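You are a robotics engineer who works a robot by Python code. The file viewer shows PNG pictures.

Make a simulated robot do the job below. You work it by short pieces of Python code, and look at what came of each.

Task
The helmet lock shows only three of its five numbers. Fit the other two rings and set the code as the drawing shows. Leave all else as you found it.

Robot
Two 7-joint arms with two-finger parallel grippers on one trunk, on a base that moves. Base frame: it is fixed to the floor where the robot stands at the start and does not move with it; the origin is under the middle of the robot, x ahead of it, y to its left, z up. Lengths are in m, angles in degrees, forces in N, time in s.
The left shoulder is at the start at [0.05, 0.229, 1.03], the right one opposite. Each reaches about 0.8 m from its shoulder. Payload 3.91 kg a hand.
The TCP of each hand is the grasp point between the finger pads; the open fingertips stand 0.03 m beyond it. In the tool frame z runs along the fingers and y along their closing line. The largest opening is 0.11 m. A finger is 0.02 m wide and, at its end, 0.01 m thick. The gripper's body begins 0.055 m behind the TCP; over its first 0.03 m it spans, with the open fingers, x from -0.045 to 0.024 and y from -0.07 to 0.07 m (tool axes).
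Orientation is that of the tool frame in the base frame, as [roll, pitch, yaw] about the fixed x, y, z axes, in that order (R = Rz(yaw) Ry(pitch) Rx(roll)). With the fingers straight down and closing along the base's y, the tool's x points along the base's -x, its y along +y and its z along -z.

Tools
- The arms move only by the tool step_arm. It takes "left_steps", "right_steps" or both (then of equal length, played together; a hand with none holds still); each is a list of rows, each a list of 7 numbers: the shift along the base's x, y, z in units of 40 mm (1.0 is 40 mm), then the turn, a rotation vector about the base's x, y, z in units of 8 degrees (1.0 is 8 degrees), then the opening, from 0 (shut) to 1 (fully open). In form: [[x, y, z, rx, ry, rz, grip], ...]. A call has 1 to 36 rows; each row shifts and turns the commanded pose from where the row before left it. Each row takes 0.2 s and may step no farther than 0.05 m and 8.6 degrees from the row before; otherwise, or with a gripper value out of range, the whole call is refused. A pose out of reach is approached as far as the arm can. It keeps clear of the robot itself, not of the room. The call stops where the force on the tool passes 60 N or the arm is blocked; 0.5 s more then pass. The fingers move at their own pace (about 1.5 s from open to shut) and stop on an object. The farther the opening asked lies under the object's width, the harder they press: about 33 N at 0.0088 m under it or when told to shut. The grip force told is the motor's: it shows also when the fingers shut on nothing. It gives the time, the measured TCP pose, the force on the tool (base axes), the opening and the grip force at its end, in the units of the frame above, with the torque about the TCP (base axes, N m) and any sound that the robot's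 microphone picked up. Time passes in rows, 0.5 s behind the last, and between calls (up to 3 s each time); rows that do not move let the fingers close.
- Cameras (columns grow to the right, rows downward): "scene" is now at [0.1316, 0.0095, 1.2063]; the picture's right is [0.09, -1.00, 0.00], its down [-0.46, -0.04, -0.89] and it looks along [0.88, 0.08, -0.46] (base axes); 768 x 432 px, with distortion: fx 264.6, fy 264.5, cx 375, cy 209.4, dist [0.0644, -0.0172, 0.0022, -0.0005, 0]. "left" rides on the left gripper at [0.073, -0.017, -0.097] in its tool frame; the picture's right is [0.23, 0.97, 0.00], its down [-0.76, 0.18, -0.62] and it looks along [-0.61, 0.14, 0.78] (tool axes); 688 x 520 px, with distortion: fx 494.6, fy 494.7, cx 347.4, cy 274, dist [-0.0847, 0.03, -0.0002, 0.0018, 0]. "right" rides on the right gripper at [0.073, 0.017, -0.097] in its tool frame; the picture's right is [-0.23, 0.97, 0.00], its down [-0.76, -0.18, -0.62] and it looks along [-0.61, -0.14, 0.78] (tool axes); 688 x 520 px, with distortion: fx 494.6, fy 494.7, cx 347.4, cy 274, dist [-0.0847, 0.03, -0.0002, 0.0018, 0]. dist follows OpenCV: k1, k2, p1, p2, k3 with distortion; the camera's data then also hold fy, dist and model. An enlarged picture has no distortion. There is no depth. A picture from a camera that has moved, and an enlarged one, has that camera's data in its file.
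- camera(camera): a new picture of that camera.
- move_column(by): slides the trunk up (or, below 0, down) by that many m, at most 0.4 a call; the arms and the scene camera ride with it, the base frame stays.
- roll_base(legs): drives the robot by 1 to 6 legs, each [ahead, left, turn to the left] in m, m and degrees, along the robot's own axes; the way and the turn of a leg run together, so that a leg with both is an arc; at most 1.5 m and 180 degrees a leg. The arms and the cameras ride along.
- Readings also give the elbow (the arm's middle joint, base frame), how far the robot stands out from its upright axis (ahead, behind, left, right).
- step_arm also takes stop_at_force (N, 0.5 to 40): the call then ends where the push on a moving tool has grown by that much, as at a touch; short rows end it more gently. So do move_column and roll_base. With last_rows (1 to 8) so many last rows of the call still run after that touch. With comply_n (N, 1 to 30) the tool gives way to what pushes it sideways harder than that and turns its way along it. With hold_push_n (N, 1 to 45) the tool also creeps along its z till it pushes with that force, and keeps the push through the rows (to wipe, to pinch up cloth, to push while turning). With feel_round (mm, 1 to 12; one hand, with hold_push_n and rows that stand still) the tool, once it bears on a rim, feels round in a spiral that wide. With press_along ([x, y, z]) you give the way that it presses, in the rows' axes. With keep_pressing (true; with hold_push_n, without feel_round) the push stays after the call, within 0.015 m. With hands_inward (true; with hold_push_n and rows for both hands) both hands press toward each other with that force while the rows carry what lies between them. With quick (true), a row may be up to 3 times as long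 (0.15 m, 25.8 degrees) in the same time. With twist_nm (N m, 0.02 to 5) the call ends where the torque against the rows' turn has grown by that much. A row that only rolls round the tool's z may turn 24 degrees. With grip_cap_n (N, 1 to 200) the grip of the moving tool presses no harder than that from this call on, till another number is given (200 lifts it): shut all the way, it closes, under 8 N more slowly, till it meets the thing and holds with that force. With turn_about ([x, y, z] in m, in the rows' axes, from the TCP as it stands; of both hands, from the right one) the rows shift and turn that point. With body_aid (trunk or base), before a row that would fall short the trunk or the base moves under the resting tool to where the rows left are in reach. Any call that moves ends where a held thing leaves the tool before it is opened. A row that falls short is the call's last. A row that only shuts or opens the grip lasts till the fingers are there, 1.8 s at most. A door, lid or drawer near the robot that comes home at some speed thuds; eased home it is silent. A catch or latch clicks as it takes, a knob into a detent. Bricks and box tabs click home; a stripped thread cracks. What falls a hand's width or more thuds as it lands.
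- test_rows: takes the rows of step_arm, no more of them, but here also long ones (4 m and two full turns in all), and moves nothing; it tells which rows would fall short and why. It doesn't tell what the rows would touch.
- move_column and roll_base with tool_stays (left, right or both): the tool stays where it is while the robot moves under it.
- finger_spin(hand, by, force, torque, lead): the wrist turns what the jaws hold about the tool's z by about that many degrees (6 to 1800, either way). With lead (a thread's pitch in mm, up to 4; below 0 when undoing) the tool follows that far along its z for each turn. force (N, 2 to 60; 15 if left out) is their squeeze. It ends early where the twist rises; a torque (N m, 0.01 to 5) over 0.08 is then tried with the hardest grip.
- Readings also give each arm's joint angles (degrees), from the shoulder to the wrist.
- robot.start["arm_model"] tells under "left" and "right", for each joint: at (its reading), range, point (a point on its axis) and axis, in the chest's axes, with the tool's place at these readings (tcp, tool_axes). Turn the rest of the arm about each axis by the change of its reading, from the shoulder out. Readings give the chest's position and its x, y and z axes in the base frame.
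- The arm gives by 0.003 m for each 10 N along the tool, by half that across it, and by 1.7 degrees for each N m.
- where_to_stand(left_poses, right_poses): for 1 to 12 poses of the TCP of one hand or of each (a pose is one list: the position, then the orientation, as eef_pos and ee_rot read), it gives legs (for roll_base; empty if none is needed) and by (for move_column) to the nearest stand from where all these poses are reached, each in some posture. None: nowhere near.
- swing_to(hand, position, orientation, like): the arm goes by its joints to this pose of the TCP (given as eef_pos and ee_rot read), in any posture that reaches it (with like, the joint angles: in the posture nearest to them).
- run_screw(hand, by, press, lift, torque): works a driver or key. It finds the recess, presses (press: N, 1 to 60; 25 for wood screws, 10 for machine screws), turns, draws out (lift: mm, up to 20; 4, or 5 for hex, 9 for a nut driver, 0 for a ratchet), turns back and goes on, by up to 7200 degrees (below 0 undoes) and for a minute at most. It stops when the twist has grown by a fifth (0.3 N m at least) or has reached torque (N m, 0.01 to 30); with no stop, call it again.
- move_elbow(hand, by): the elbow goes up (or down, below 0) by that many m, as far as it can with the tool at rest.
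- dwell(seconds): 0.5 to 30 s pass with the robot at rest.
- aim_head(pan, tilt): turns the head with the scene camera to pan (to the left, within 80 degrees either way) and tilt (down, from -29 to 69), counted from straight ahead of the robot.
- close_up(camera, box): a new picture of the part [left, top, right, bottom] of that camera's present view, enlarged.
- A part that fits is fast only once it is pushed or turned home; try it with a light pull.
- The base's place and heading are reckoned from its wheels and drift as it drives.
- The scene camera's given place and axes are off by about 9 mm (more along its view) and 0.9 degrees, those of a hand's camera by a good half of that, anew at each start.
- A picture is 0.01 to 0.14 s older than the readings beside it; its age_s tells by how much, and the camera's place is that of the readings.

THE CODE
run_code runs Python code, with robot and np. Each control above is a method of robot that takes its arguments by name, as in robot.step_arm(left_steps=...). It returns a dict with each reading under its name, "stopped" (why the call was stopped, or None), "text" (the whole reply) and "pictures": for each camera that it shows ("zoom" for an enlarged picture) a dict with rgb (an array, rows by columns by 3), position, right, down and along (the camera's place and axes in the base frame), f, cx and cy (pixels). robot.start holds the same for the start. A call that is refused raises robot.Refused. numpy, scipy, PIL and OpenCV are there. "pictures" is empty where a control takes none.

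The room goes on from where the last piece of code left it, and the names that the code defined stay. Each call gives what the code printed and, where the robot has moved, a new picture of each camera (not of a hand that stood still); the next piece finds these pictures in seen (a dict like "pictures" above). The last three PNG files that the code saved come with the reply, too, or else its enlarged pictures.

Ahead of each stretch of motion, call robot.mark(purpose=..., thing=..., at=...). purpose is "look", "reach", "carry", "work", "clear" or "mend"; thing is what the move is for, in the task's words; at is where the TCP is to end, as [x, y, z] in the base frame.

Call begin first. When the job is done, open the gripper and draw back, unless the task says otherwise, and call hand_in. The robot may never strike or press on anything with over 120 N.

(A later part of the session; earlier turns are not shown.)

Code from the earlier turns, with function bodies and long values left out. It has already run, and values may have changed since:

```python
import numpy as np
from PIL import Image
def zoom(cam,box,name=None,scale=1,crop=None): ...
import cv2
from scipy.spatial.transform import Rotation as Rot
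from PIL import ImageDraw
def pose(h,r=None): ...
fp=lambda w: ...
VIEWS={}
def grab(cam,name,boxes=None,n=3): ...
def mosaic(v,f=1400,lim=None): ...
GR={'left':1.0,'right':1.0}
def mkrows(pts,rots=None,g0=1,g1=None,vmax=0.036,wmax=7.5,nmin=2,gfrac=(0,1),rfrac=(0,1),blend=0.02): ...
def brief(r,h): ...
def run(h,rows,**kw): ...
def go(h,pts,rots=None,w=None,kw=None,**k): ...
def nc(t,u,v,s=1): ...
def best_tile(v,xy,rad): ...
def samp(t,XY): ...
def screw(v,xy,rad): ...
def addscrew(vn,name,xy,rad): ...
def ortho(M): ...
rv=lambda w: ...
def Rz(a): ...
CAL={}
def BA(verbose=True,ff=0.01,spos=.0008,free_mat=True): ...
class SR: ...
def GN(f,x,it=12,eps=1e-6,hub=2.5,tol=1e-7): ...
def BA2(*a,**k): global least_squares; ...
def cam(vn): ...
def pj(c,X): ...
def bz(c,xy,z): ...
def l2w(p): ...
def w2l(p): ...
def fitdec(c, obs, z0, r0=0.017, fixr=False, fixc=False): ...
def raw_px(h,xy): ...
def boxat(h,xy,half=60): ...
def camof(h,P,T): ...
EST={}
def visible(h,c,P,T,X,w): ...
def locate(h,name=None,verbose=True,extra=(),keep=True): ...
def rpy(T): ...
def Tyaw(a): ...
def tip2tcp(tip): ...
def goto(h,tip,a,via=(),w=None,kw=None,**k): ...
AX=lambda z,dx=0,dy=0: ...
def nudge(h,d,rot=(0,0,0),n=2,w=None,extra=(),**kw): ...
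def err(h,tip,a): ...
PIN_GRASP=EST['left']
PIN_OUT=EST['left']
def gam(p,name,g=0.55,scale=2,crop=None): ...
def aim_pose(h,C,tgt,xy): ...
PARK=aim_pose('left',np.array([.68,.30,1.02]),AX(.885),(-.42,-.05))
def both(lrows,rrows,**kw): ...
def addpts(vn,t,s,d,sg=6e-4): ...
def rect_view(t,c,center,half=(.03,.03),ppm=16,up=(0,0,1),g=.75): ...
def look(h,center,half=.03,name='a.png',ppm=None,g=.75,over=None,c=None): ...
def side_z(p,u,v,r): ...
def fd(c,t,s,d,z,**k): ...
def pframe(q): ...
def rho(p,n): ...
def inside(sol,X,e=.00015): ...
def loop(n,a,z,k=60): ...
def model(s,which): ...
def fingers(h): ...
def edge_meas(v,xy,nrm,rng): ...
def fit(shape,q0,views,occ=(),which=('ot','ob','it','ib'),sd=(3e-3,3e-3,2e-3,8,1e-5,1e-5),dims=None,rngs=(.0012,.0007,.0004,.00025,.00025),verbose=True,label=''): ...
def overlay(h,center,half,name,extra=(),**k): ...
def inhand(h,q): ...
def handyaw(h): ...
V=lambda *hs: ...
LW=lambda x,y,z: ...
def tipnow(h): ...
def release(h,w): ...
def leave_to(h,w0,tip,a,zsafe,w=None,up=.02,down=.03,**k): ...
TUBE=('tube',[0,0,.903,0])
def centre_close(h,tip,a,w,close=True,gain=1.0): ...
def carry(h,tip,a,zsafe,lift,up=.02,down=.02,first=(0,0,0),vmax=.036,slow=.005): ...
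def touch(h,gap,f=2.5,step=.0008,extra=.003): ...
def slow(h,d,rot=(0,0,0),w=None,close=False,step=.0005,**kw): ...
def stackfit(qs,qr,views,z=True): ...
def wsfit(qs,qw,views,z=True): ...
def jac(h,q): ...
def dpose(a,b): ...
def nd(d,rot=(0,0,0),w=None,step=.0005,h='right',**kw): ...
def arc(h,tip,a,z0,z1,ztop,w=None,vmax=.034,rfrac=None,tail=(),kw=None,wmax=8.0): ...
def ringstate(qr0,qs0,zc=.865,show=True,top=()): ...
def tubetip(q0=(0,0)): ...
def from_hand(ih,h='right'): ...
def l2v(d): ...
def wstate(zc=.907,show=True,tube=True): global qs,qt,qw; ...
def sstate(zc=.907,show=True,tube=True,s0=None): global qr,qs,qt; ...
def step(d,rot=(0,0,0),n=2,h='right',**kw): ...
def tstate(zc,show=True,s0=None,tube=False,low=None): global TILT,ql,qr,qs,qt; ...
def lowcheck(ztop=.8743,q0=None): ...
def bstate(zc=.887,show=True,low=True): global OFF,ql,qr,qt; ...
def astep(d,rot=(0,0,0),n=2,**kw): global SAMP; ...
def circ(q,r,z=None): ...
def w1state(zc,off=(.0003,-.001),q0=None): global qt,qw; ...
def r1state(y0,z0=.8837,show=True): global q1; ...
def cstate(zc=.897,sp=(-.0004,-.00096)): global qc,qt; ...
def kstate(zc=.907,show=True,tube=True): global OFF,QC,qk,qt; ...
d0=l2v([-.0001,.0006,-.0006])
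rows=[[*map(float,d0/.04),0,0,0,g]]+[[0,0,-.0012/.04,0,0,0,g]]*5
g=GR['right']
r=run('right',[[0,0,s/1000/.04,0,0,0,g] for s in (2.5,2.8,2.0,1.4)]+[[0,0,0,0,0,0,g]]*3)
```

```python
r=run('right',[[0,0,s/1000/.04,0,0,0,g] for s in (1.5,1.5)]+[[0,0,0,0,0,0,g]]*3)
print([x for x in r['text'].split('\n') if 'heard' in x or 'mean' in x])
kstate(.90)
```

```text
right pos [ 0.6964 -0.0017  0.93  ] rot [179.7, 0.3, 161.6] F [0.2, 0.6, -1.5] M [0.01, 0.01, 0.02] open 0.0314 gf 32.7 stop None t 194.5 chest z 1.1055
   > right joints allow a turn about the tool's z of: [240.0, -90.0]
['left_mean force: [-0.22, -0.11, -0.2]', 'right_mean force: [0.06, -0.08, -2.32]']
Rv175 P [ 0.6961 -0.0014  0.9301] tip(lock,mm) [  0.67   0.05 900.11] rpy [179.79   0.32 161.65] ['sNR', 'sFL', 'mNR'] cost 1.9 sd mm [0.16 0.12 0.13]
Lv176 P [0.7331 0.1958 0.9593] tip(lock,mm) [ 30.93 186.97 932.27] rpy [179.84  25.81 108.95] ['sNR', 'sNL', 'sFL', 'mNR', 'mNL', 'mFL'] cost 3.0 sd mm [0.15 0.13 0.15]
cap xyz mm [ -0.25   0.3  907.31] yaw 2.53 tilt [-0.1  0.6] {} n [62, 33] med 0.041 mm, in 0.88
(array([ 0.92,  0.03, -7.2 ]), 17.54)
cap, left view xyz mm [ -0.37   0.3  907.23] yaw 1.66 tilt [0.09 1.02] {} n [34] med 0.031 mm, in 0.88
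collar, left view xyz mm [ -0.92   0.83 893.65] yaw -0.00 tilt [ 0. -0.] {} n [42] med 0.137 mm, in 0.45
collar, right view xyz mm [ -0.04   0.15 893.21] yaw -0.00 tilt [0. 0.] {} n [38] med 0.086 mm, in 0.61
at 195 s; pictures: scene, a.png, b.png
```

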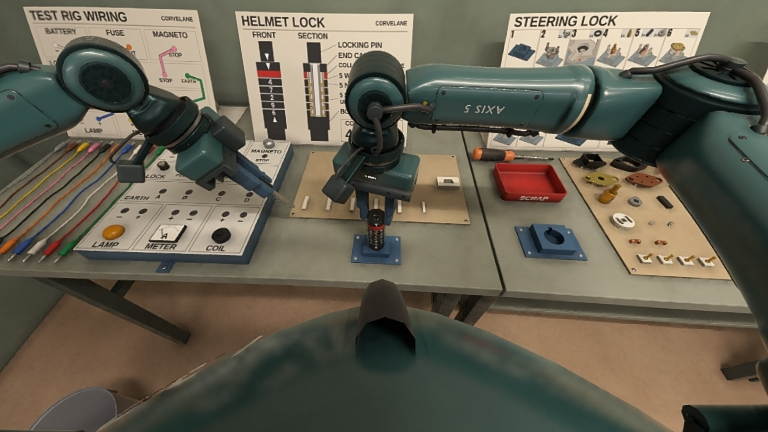

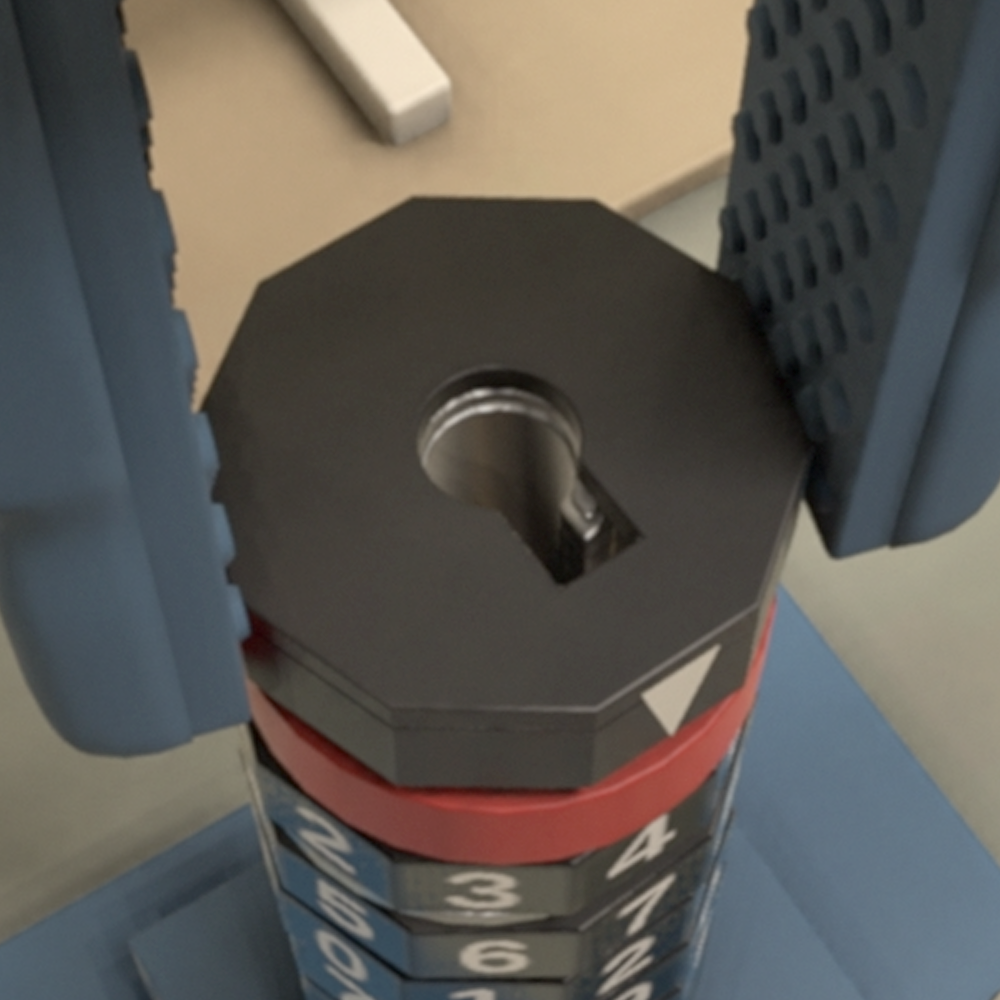

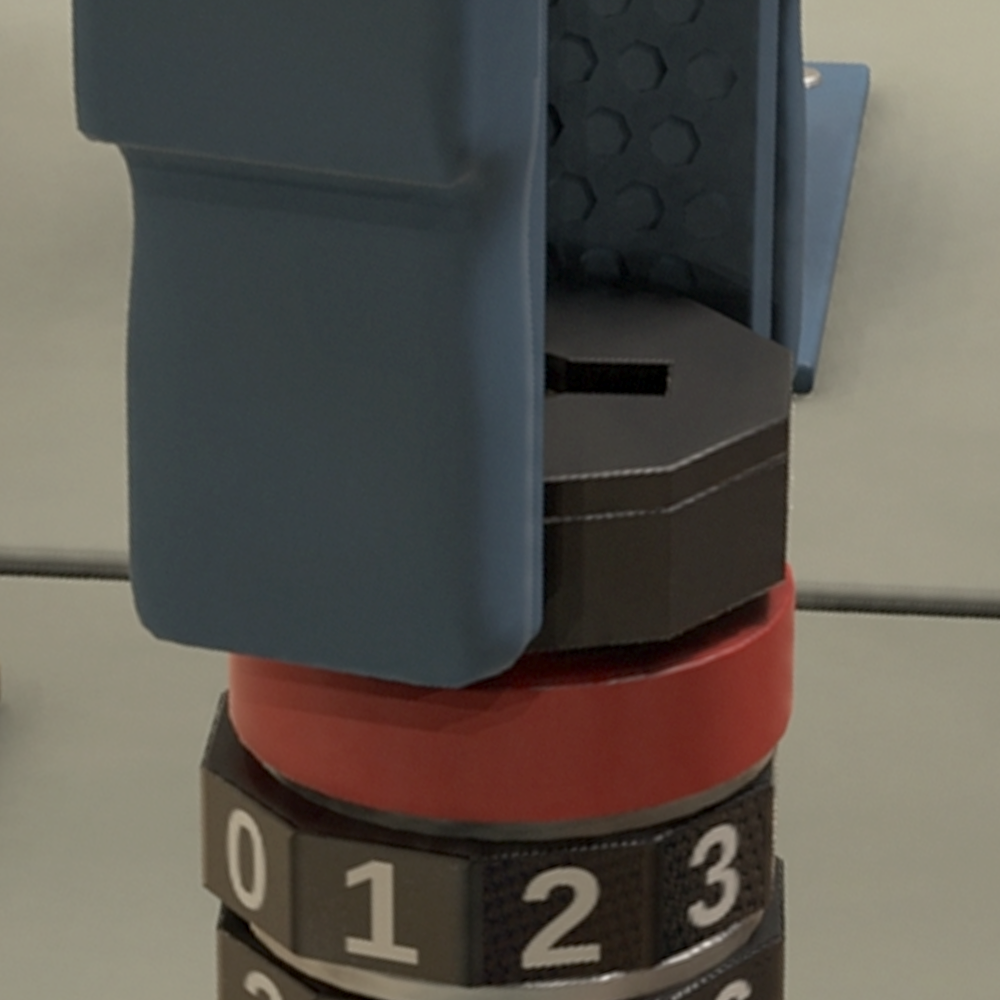

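```python
r=run('right',[[0,0,-s/1000/.04,0,0,0,g] for s in (1.3,1.0,.5)],stop_at_force=4)
robot.mark(purpose='clear',thing='end cap',at=list(map(float,EST['right'][0])))
release('right',.055)
v=locate('right');vL=locate('left');F=fingers('right')
look('right',AX(.89),.04,'a.png');look('left',AX(.87),.05,'b.png');look('right',AX(.905),.025,None)
QK=fit('cap',[-.0001,.0004,.9051,2.6],V('right','left'),occ=[F],which=('ot','ob'),sd=(1e-3,1e-3,1e-3,5,.02,.02),rngs=(.0009,.0006,.0004,.00025,.00025))
occ=[TUBE,F,('cap',QK),('collar',[-.0007,.0008,.8932,0])];RQ=[]
for i,(zt,y0) in enumerate([(.8837,2.7),(.8741,4.5),(.8645,3.3),(.8551,2.6),(.8457,2.6)]):
    q=fit('ring',[-.0001,.0007,zt,y0],V('right','left'),occ=occ,which=('ot','ob'),sd=(1e-3,1e-3,2e-4,6),rngs=(.0009,.0006,.0004,.00025,.00025),label='ring%d'%(i+1));RQ.append(q);occ=occ+[('ring',q)]
print(PIN_GRASP,PIN_OUT,PARK)
```

```text
right pos [ 0.6955 -0.0004  0.9273] rot [179.6, 0.5, 161.6] F [0.1, 0.5, -1.1] M [-0.02, -0.09, -0.05] open 0.0314 gf 33.4 stop None t 195.4 chest z 1.1056
   > right joints allow a turn about the tool's z of: [240.0, -90.0]
right pos [ 0.6951 -0.002   0.9275] rot [179.6, 0.5, 161.6] F [-0.1, -0.6, -0.1] M [0.0, 0.02, 0.02] open 0.0554 gf 0.0 stop None t 196.2 chest z 1.1055
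   > right joints allow a turn about the tool's z of: [240.0, -90.0]
Rv177 P [ 0.6955 -0.0026  0.928 ] tip(lock,mm) [  0.26  -1.12 898.04] rpy [179.69   0.47 161.62] ['sNR', 'sFL'] cost 1.5 sd mm [0.16 0.17 0.13]
Lv178 P [0.733  0.1958 0.9592] tip(lock,mm) [ 30.85 186.97 932.17] rpy [179.85  25.81 108.95] ['sNR', 'sNL', 'sFL', 'mNR', 'mNL', 'mFL'] cost 3.1 sd mm [0.15 0.13 0.15]
cap xyz mm [ -0.14   0.2  905.16] yaw 2.63 tilt [-0.38  0.66] {} n [78, 41] med 0.058 mm, in 0.84
ring1 xyz mm [  0.45   0.45 883.64] yaw 3.07 tilt [0. 0.] {} n [25, 44] med 0.067 mm, in 0.67
ring2 xyz mm [ -0.29   0.84 874.09] yaw 4.50 tilt [0. 0.] {} n [37, 49] med 0.065 mm, in 0.71
ring3 xyz mm [ -0.15   0.94 864.5 ] yaw 2.49 tilt [0. 0.] {} n [33, 51] med 0.084 mm, in 0.57
ring4 xyz mm [  0.01   0.53 855.13] yaw 2.88 tilt [0. 0.] {} n [34, 45] med 0.072 mm, in 0.56
ring5 xyz mm [ -0.18   0.56 845.7 ] yaw 1.11 tilt [-0.  0.] {} n [32, 52] med 0.054 mm, in 0.68
(array([ 0.6949, -0.0005,  0.9372]), array([[-0.998 ,  0.0631, -0.0002],
       [ 0.0631,  0.998 , -0.0021],
       [ 0.    , -0.0021, -1.    ]]), 'Lv4') (array([ 0.6967, -0.0001,  1.0149]), array([[-0.998 ,  0.063 , -0.0006],
       [ 0.063 ,  0.998 , -0.003 ],
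       [ 0.0004, -0.003 , -1.    ]]), 'Lv5') (array([0.7339, 0.1954, 0.9596]), array([[-0.2898,  0.9468,  0.1402],
       [ 0.8523,  0.3219, -0.4123],
       [-0.4354,  0.    , -0.9002]]), array([-71.2228,  25.8135]))
at 196 s; pictures: scene, right, a.png, b.png
```

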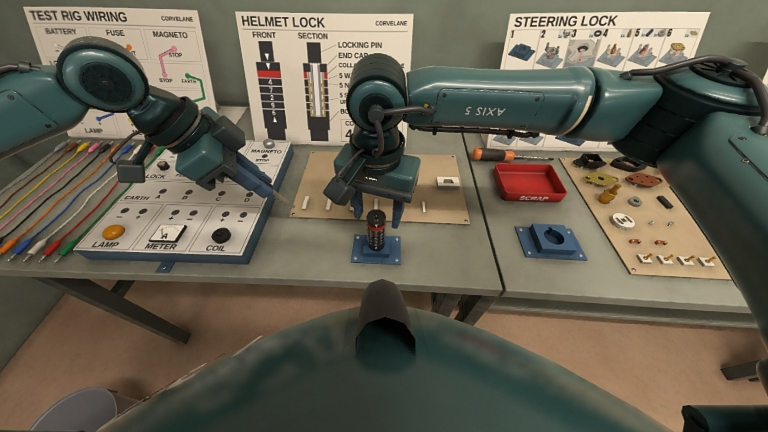

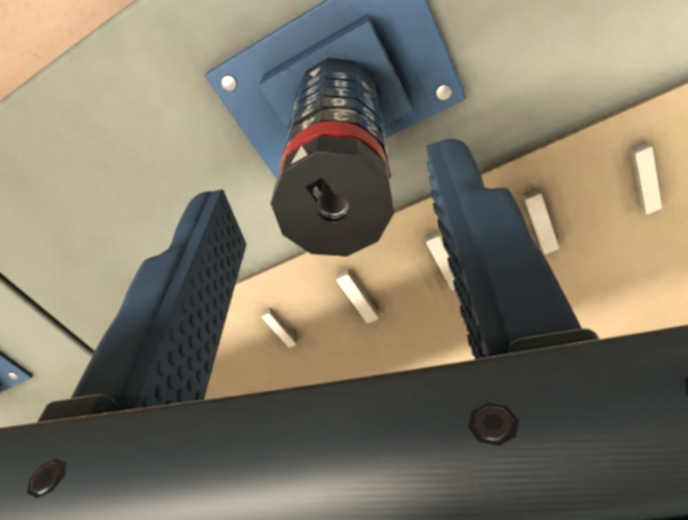

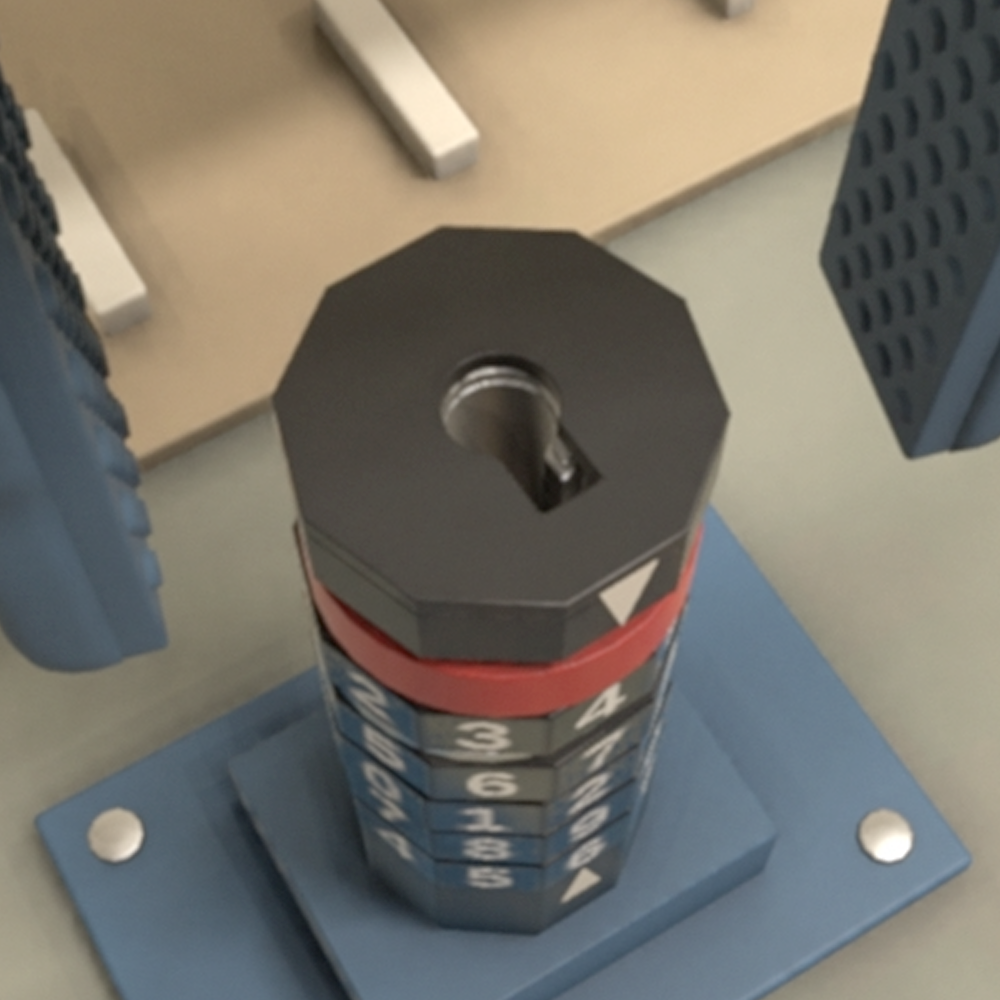

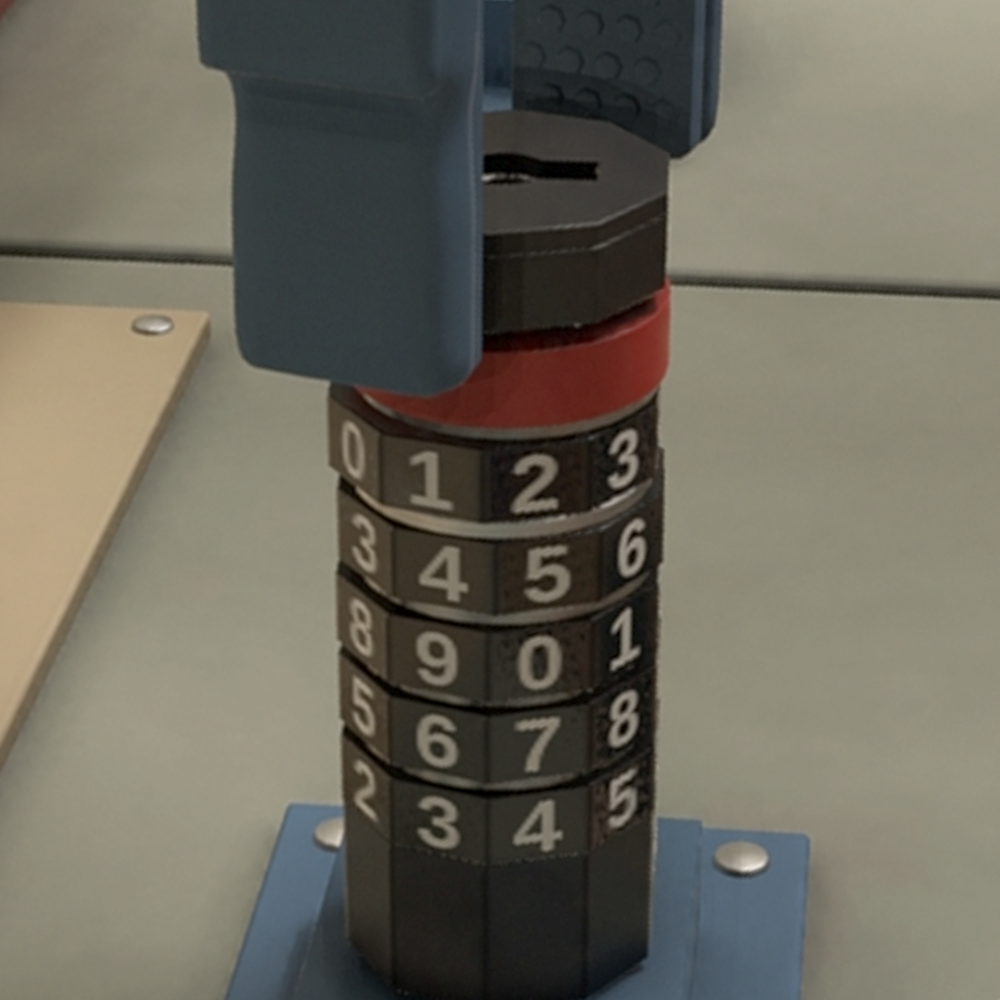

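```python
P5,T5,_=PIN_OUT;Pg,Tg,_=PIN_GRASP
# the pin's axis in the tool frame, from the seated pose
ax0=(AX(.905,0,0)-Pg)@Tg;print('cap top centre in the tool frame when seated',ax0*1000)
def toolview(vn,center,half,name=None,ppm=None,g=.75):
    """view rendered in tool coordinates, best tile"""
    P,T=CAL['C'][vn][2:];c=cam(vn);X=P+T@np.array(center)
    ims=[]
    best=None
    for t in VIEWS[vn]['tiles']:
        pass
    return c,X
for vn in ('Lv5',EST['left'][2]):
    print(vn,[(np.asarray(t['rgb']).shape,round(t['f']),round(t['cx']),round(t['cy'])) for t in VIEWS[vn]['tiles']])
```

```text
cap top centre in the tool frame when seated [-0.7875 -0.743  32.2349]
Lv5 [((516, 688, 3), 2639, -47, 1503), ((516, 688, 3), 2654, 754, 1338), ((516, 688, 3), 2707, 74, 1198), ((516, 688, 3), 2558, 1893, 1138), ((516, 688, 3), 2708, -847, 566), ((516, 688, 3), 465, 349, 272), ((516, 688, 3), 3636, 363, 1522), ((516, 688, 3), 1398, 337, 527)]
Lv178 [((516, 688, 3), 2652, 1553, 867), ((516, 688, 3), 2615, 1381, 1201), ((516, 688, 3), 2726, 1227, 735), ((516, 688, 3), 2692, 1001, 1030), ((516, 688, 3), 2754, 1210, 269), ((516, 688, 3), 2622, -203, 1497), ((516, 688, 3), 2823, 289, -46), ((516, 688, 3), 2635, -1192, 662), ((516, 688, 3), 465, 349, 272), ((516, 688, 3), 1208, 846, 369)]
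at 196 s; pictures: none, as the robot has not moved
```

```python
t5=VIEWS['Lv5']['tiles'][6];t5b=VIEWS['Lv5']['tiles'][7]
tn=zoom('left',[302,95,392,163]);tb=zoom('left',[250,90,450,240])
def warp(t,f,cx,cy,W,H):
    s=t['f']/f;M=np.array([[s,0,t['cx']-s*cx],[0,s,t['cy']-s*cy]])
    return cv2.warpAffine(np.asarray(t['rgb']).astype(np.uint8),M,(W,H),flags=cv2.INTER_CUBIC|cv2.WARP_INVERSE_MAP)
f=4000;cx,cy=250,1480
A=[warp(t,f,cx,cy,500,900) for t in (t5,t5b,tn,tb)]
im=np.hstack(A);im=((im/255.)**.75*255).astype(np.uint8)[::-1,::-1]
Image.fromarray(im).save('a.png')
```

```text
at 196 s; pictures: a.png
```

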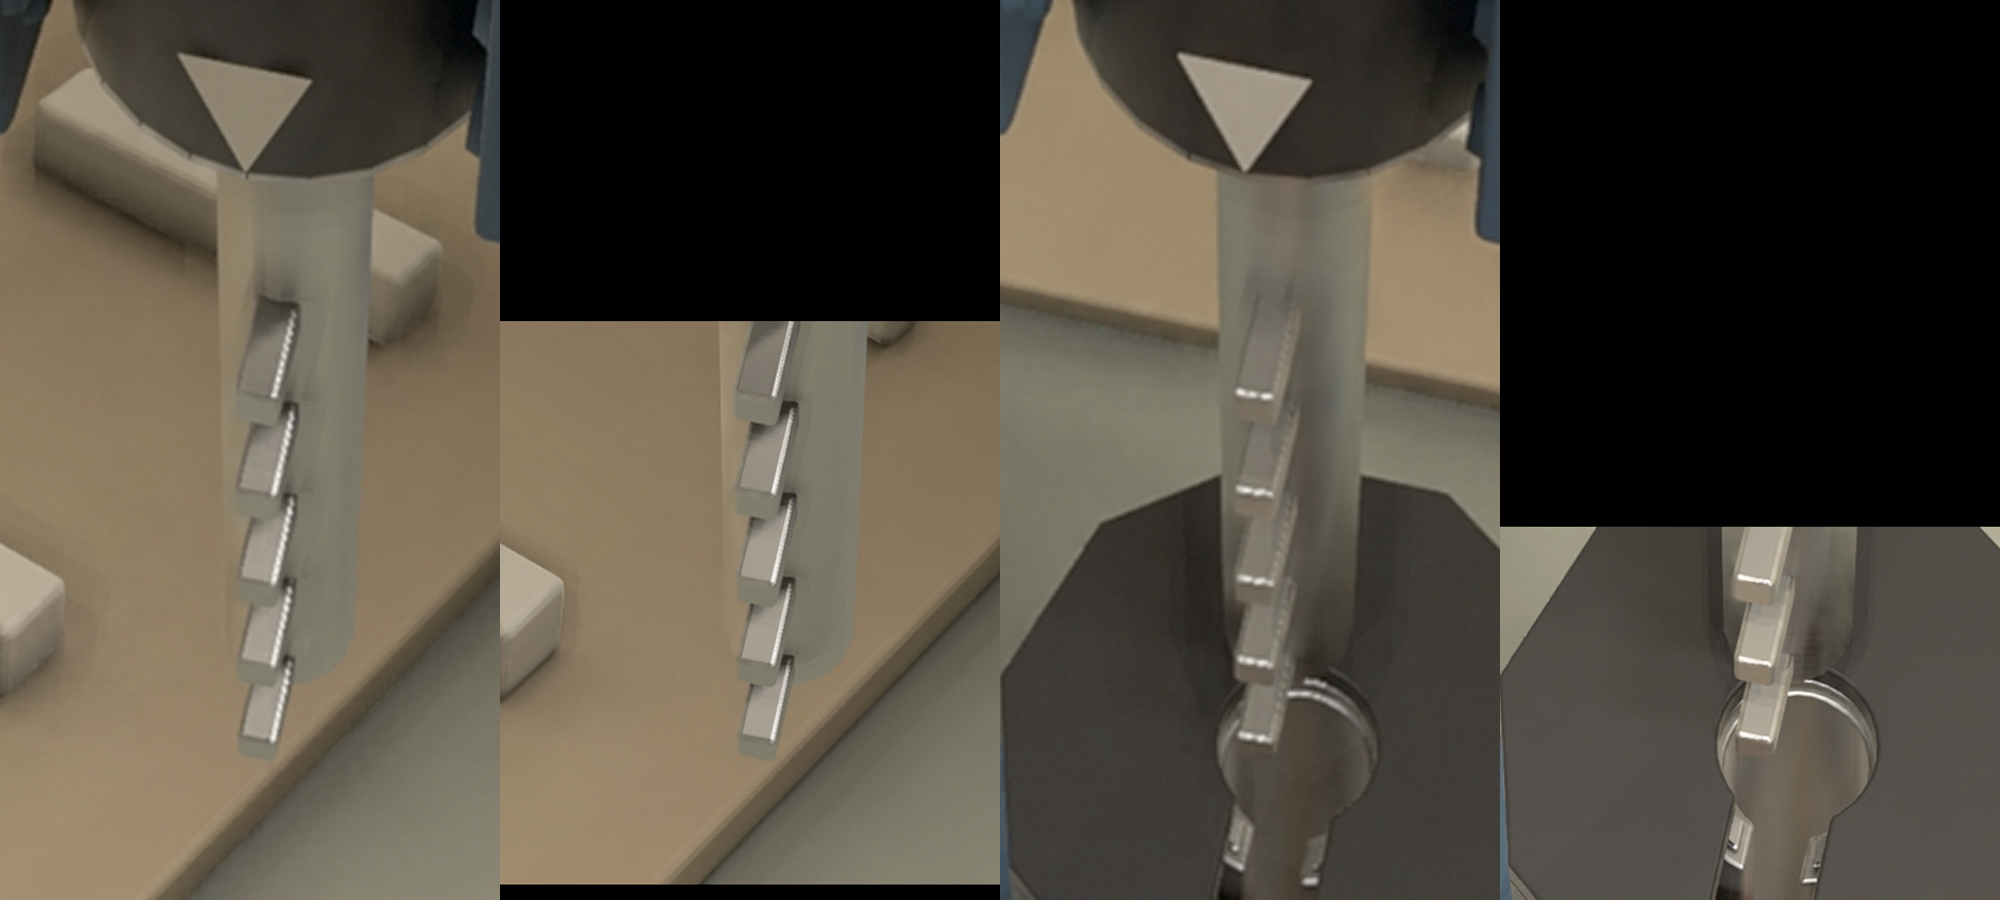

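```python
vn=EST['left'][2];P,T=CAL['C'][vn][2:];c=cam(vn)
Cp=(c[0]-P)@T;Cr=T.T@c[1]   # camera in the tool frame
def pix(X):
    Y=(np.atleast_2d(X)/1000-Cp)@Cr;u=Y[:,0]/Y[:,2]*f+cx;v_=Y[:,1]/Y[:,2]*f+cy
    return np.c_[499-u,899-v_]
from scipy.optimize import least_squares
teeth=np.array([(257,397),(258,493),(258.5,582),(258.5,664),(258.5,740)],float)
def axis(p,z): return np.array([p[0]+p[2]*(z-32)/60,p[1]+p[3]*(z-32)/60,z])
def ring3(p,z,r,n=200):
    a=np.linspace(0,2*np.pi,n);return axis(p,z)+np.c_[r*np.cos(a),r*np.sin(a),0*a]
def edges(p,row,r):
    zs=np.linspace(32,100,69);L=[];R=[]
    for z in zs:
        q=pix(ring3(p,z,r));i,j=q[:,0].argmin(),q[:,0].argmax();L.append(q[i]);R.append(q[j])
    L,R=np.array(L),np.array(R);return np.interp(row,L[:,1],L[:,0]),np.interp(row,R[:,1],R[:,0])
def res(p):
    x0,y0,dx,dy,rs,rt,z1,yaw,zh,rh=p;r=[]
    for k in range(5):
        X=axis(p,z1+9.6*k)+rt*np.array([np.cos(yaw),np.sin(yaw),0]);r+=list((pix(X)[0]-teeth[k])/1.0)
    for row,(l,rr) in((200,(217,372.5)),(600,(224,356.5))):
        e=edges(p,row,rs);r+=[(e[0]-l)/1.,(e[1]-rr)/1.]
    q=pix(ring3(p,zh,rh,720))
    for pt in((141,123),(190,156),(247,174),(310,179),(372,168),(424,146),(104,76)): r.append(np.linalg.norm(q-pt,axis=1).min()/1.5)
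    r+=[(zh-32.2)/.4,(x0+.75)/.5,dx/.7,(y0)/.3]
    return np.array(r)
s=least_squares(res,[-.75,0,0,0,3.5,8.3,54,0,32.2,8.3],diff_step=1e-3,x_scale=1)
print(np.round(s.x,3),s.cost,np.round(np.sqrt(np.diag(np.linalg.inv(s.jac.T@s.jac))),2));print(np.round(s.fun,1))
PINP=s.x
im=Image.fromarray(((A[2]/255.)**.75*255).astype(np.uint8)[::-1,::-1].copy()).resize((1000,1800),Image.BICUBIC).crop((300,1000,900,1600));d=ImageDraw.Draw(im)
for z,r_ in((97,PINP[4]),(99,PINP[4]),(100,2.7)):
    for u,v_ in pix(ring3(PINP,z,r_,40))*2-[300,1000]: d.ellipse([u-1,v_-1,u+1,v_+1],fill='lime')
im.resize((1000,1000),Image.BICUBIC).save('a.png')
```

```text
[-0.648 -0.03   0.541 -0.118  3.359  8.443 51.65  -0.04  32.24   8.61 ] 2.689159513177957 [0.13 0.03 0.58 0.14 0.03 2.09 4.11 0.05 0.21 0.05]
[ 0.4 -0.3 -0.2  0.4 -0.4  0.2 -0.   0.1  0.3 -0.3 -0.5  0.6  0.6 -0.6  0.7  0.8  0.4  0.6  0.7  0.5  0.5  0.1  0.2  0.8 -0.1]
at 196 s; pictures: a.png
```

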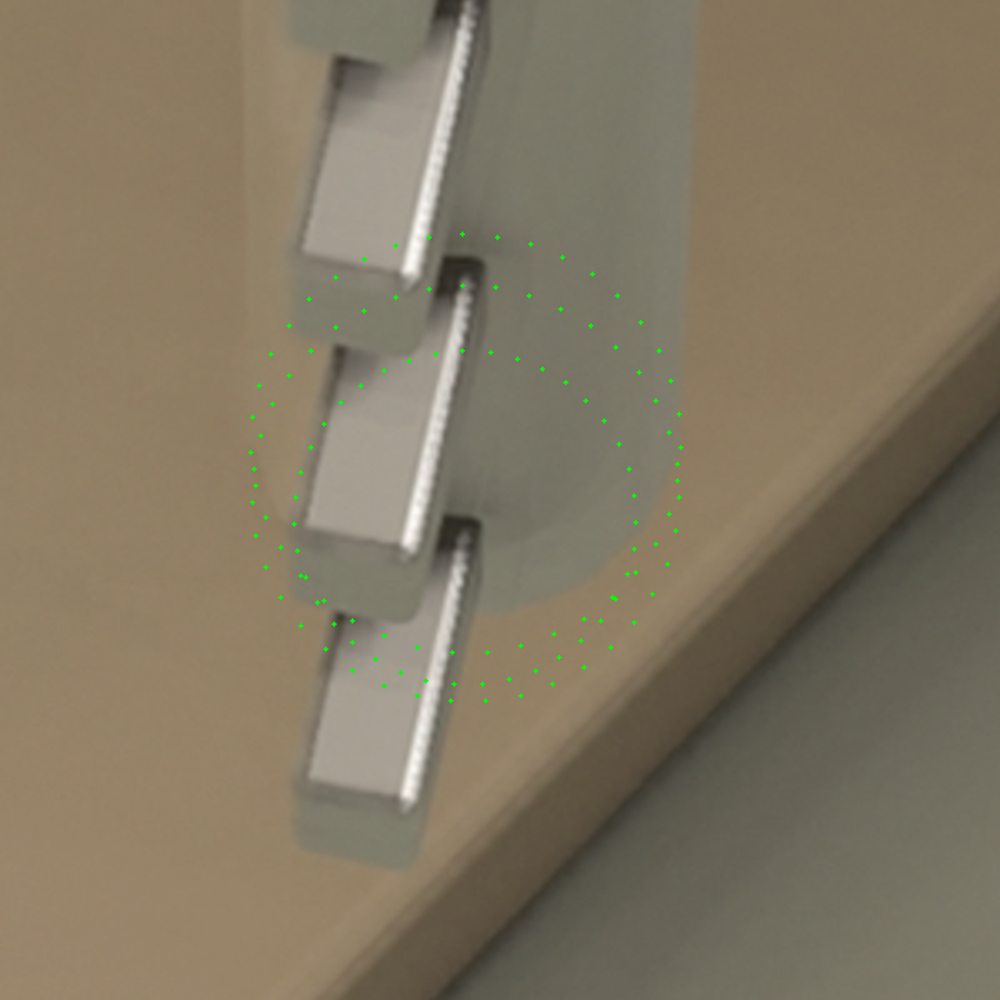

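```python
for yw in (-4,-2,0,2,4):
    a=np.radians(yw);e=np.array([np.cos(a),np.sin(a),0]);q=pix([axis(PINP,90)+3.4*e,axis(PINP,90)+8.3*e]);qa=pix(axis(PINP,32.2)+8.6*e)[0]
    print(yw,'edge slope',round((q[1,0]-q[0,0])/(q[1,1]-q[0,1]),3),'tooth end',np.round(q[1],1),'arrow tip',np.round(qa,1))
Pl,Tl=EST['left'][:2];M=np.diag([1,-1,1.]);ax=AX(0)*[1,1,0]
for back in (0,12,20):
    Rr=Rz(-back);Pp=ax+Rr@(M@(Pl-ax));Tp=Rr@M@Tl@M
    cc=camof('right',Pp,Tp)
    print(back,np.round(Pp,3),np.round(rpy(Tp),1),[(np.round(pj(cc,AX(z))[0]*494+[347,274]).tolist(),visible('right',cc,Pp,Tp,AX(z),.055)) for z in (.85,.905,.93,.95)])
    P,T=EST['right'][:2];rr=np.degrees(Rot.from_matrix(Tp@T.T).as_rotvec())
    rows=mkrows([[0,0,.05],Pp-P],rr,.5,.5,blend=.035,rfrac=(.12,1))
    print(len(rows),np.round(rr,1),robot.test_rows(right_steps=rows)['text'])
```

```text
-4 edge slope -0.165 tooth end [264.2 737.4] arrow tip [262.2 176.5]
-2 edge slope -0.202 tooth end [258.4 736.4] arrow tip [254.5 175.2]
0 edge slope -0.24 tooth end [252.7 735.1] arrow tip [246.8 173.7]
2 edge slope -0.279 tooth end [247.  733.7] arrow tip [239.2 172. ]
4 edge slope -0.318 tooth end [241.4 732.1] arrow tip [231.6 170. ]
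0 [ 0.733 -0.199  0.959] [180.2  25.8 251.1] [([538.0, 201.0], np.True_), ([564.0, 281.0], np.True_), ([578.0, 323.0], np.True_), ([589.0, 358.0], np.False_)]
20 [ 12.  -25.4  87.7] right hand would fall short: row 16, 17, 18, 19, 20 (row 16: joint 7 at its end (1 is at the shoulder); short by 0.004 m and 3.0 degrees; another posture of the arm reaches the last pose; with body_aid the robot looks for a place from which the rows are in reach)
12 [ 0.691 -0.202  0.959] [180.2  25.8 239.1] [([538.0, 201.0], np.True_), ([564.0, 281.0], np.True_), ([578.0, 323.0], np.True_), ([589.0, 358.0], np.False_)]
18 [  9.  -25.8  76. ] right hand would fall short: row 18 (row 18: joint 7 at its end (1 is at the shoulder); short by 0.006 m and 4.0 degrees; another posture of the arm reaches the last pose; with body_aid the robot looks for a place from which the rows are in reach)
20 [ 0.663 -0.199  0.959] [180.2  25.8 231.1] [([538.0, 201.0], np.True_), ([564.0, 281.0], np.True_), ([578.0, 323.0], np.True_), ([589.0, 358.0], np.False_)]
16 [  7.1 -26.   68.1] every row is in reach
at 196 s; pictures: scene
```

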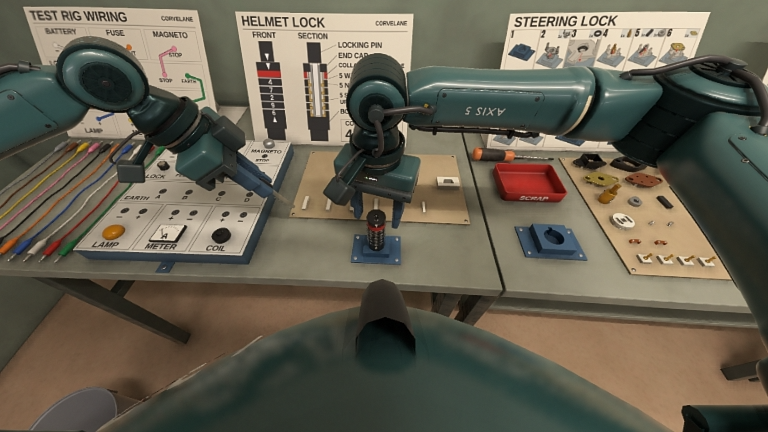

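```python
Rr=Rz(-24);PpR=ax+Rr@(M@(Pl-ax));TpR=Rr@M@Tl@M
P,T=EST['right'][:2];rr=np.degrees(Rot.from_matrix(TpR@T.T).as_rotvec())
rrows=mkrows([[0,0,.05],PpR-P],rr,.5,.5,blend=.032,rfrac=(.1,1),wmax=8)
PTIP=np.array([-.00025,-.00025,.0965])
Tt=Tyaw(2.8);Pt=AX(.9051+.008,-.0001,.0003)-Tt@PTIP
rl=np.degrees(Rot.from_matrix(Tt@Tl.T).as_rotvec())
lrows=mkrows([np.array([.705,.10,1.03])-Pl,Pt+[0,0,.032]-Pl,Pt+[0,0,.003]-Pl],rl,0,0,blend=[.06,.02],rfrac=(0,.8),wmax=8)
lrows=[[0,0,0,0,0,0,0]]*2+lrows+[[0,0,-.002/.04,0,0,0,0],[0,0,-.001/.04,0,0,0,0]]
n=max(len(lrows),len(rrows));rrows+=[[0,0,0,0,0,0,.5]]*(n-len(rrows));lrows+=[[0,0,0,0,0,0,0]]*(n-len(lrows))
print(n,GR)
def cloud(h):
    g=np.array(np.meshgrid([-.045,-.01,.024],np.linspace(-.07,.07,8),[-.055,-.085])).reshape(3,-1).T
    wr=np.array([[.055*np.cos(a),.055*np.sin(a),z] for a in np.linspace(0,6.28,12) for z in(-.11,-.15,-.19)])
    cm=np.array(np.meshgrid([.05,.1],[-.045,.045],[-.08,-.125])).reshape(3,-1).T
    fi=np.array(np.meshgrid([-.01,.01],[-.045,.045] if h=='right' else [-.025,.025],[-.04,0,.03])).reshape(3,-1).T
    return np.vstack([g,wr,cm,fi]+([[[0,0,.06],[0,0,.1]]] if h=='left' else []))
def play(P,T,rows):
    o=[]
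    for x in rows: P=P+np.array(x[:3])*.04;T=Rot.from_rotvec(np.radians(np.array(x[3:6])*8)).as_matrix()@T;o.append((P,T))
    return o
from scipy.spatial.distance import cdist
for (a,Ta),(b,Tb) in zip(play(Pl,Tl,lrows),play(P,T,rrows)):
    print('gap',round(cdist(a+cloud('left')@Ta.T,b+cloud('right')@Tb.T).min(),3),'pin tip',np.round(w2l(a+Ta@PTIP)[0],3),'right tips',np.round(w2l(b+Tb@[0,0,.03])[0],3))
print(robot.test_rows(left_steps=lrows,right_steps=rrows)['text'])
```

```text
21 {'left': 0, 'right': 0.5}
gap 0.089 pin tip [0.042 0.16  0.872] right tips [ 0.    -0.001  0.905]
gap 0.089 pin tip [0.042 0.16  0.872] right tips [ 0.    -0.001  0.915]
gap 0.084 pin tip [0.041 0.157 0.875] right tips [ 0.001 -0.002  0.93 ]
gap 0.084 pin tip [0.04  0.152 0.879] right tips [-0.    -0.013  0.943]
gap 0.095 pin tip [0.038 0.146 0.885] right tips [-0.003 -0.033  0.945]
gap 0.104 pin tip [0.036 0.138 0.891] right tips [-0.006 -0.055  0.943]
gap 0.107 pin tip [0.033 0.129 0.9  ] right tips [-0.009 -0.077  0.941]
gap 0.112 pin tip [0.029 0.119 0.909] right tips [-0.012 -0.1    0.939]
gap 0.122 pin tip [0.025 0.107 0.917] right tips [-0.015 -0.121  0.937]
gap 0.136 pin tip [0.02  0.093 0.925] right tips [-0.018 -0.141  0.936]
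gap 0.144 pin tip [0.015 0.078 0.932] right tips [-0.021 -0.158  0.934]
gap 0.144 pin tip [0.01  0.063 0.937] right tips [-0.023 -0.172  0.933]
gap 0.139 pin tip [0.006 0.047 0.94 ] right tips [-0.025 -0.182  0.933]
gap 0.134 pin tip [0.002 0.032 0.941] right tips [-0.026 -0.188  0.932]
gap 0.123 pin tip [0.001 0.017 0.943] right tips [-0.026 -0.188  0.932]
gap 0.112 pin tip [0.    0.004 0.94 ] right tips [-0.026 -0.188  0.932]
gap 0.104 pin tip [-0.     0.     0.929] right tips [-0.026 -0.188  0.932]
gap 0.1 pin tip [-0.     0.     0.921] right tips [-0.026 -0.188  0.932]
gap 0.098 pin tip [-0.     0.     0.916] right tips [-0.026 -0.188  0.932]
gap 0.098 pin tip [-0.     0.     0.914] right tips [-0.026 -0.188  0.932]
gap 0.097 pin tip [-0.     0.     0.913] right tips [-0.026 -0.188  0.932]
every row is in reach
at 196 s; pictures: scene
```

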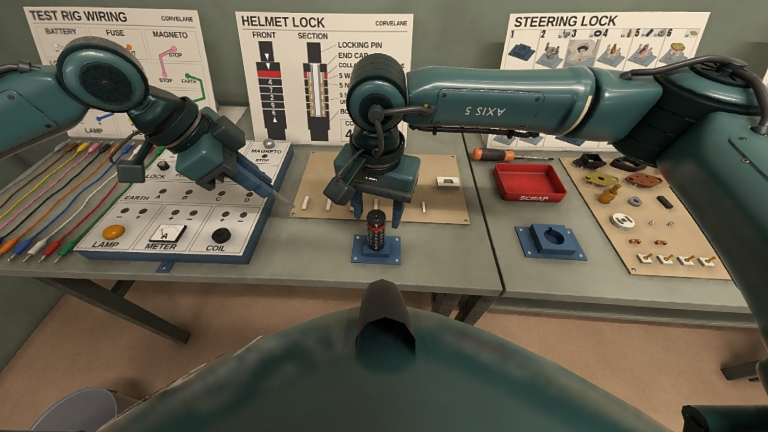

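```python
robot.mark(purpose='carry',thing='locking pin',at=list(map(float,Pg)))
r=both(lrows,rrows)
v=locate('left');vR=locate('right')
def pinpts(vn=None):
    P,T=EST['left'][:2];return P,T
def pstate(zc=.912,half=.022,half2=.035):
    global QK
    P,T=EST['left'][:2];c=AX(zc)
    pl=look('left',c,half,None);pr=look('right',c,half2,None)
    pin=lambda z,r_: (ring3(PINP,z,r_,24)/1000)@T.T+P
    QK=fit('cap',QK[:4],V('left'),occ=[fingers('left')],which=('ot','ob'),sd=(1e-3,1e-3,1e-4,2),rngs=(.0009,.0006,.0004,.00025),label='cap (left)')
    QKr=fit('cap',QK[:4],V('right'),occ=[fingers('left')],which=('ot','ob'),sd=(1e-3,1e-3,1e-4,2),rngs=(.0009,.0006,.0004,.00025),label='cap (right)')
    tip=w2l(P+T@axis(PINP,96)/1000)[0];print('pin tip',np.round(tip*1000,2),'hand yaw',round(handyaw('left'),2))
    ov=[pin(95.3,PINP[4]),pin(70,PINP[4]),circ(QK,.0045)]
    look('left',c,half,'a.png',over=ov);look('right',c,half2,'b.png',over=ov)
pstate()
```

```text
left pos [0.6938 0.0004 1.0089] rot [179.9, -0.1, 179.0] F [-0.1, -0.5, -0.2] M [0.02, 0.0, -0.01] open 0.0162 gf 32.9 stop None t 200.7 chest z 1.1064
   > left joints allow a turn about the tool's z of: [260.0, -90.0]
   > right joints allow a turn about the tool's z of: [330.0, -10.0]
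right pos [ 0.6507 -0.1927  0.9568] rot [-179.6, 25.8, -132.8] F [0.6, 0.7, 1.1] M [0.0, -0.02, -0.02] open 0.0554 gf 0.1 stop None t 200.7 chest z 1.1064
   > left joints allow a turn about the tool's z of: [260.0, -90.0]
   > right joints allow a turn about the tool's z of: [330.0, -10.0]
Lv179 P [0.6948 0.     1.0099] tip(lock,mm) [ -0.99   1.41 979.9 ] rpy [179.92  -0.13 179.24] ['sNL', 'sFR', 'sFL', 'mNR', 'mNL'] cost 4.8 sd mm [0.23 0.18 0.16]
Rv180 P [ 0.6508 -0.195   0.9581] tip(lock,mm) [ -24.98 -185.95  931.08] rpy [180.41  25.8  227.11] ['sNR', 'sNL', 'mNR', 'mFR'] cost 6.5 sd mm [0.15 0.17 0.18]
cap (left) xyz mm [ -0.14   0.3  905.16] yaw 2.78 tilt [-0.  0.] {} n [81] med 0.020 mm, in 1.00
cap (right) xyz mm [ -0.01   0.27 905.21] yaw 2.52 tilt [ 0. -0.] {} n [51] med 0.084 mm, in 0.61
pin tip [ -1.08   1.34 913.9 ] hand yaw 2.58
at 201 s; pictures: scene, right, left, a.png, b.png
```

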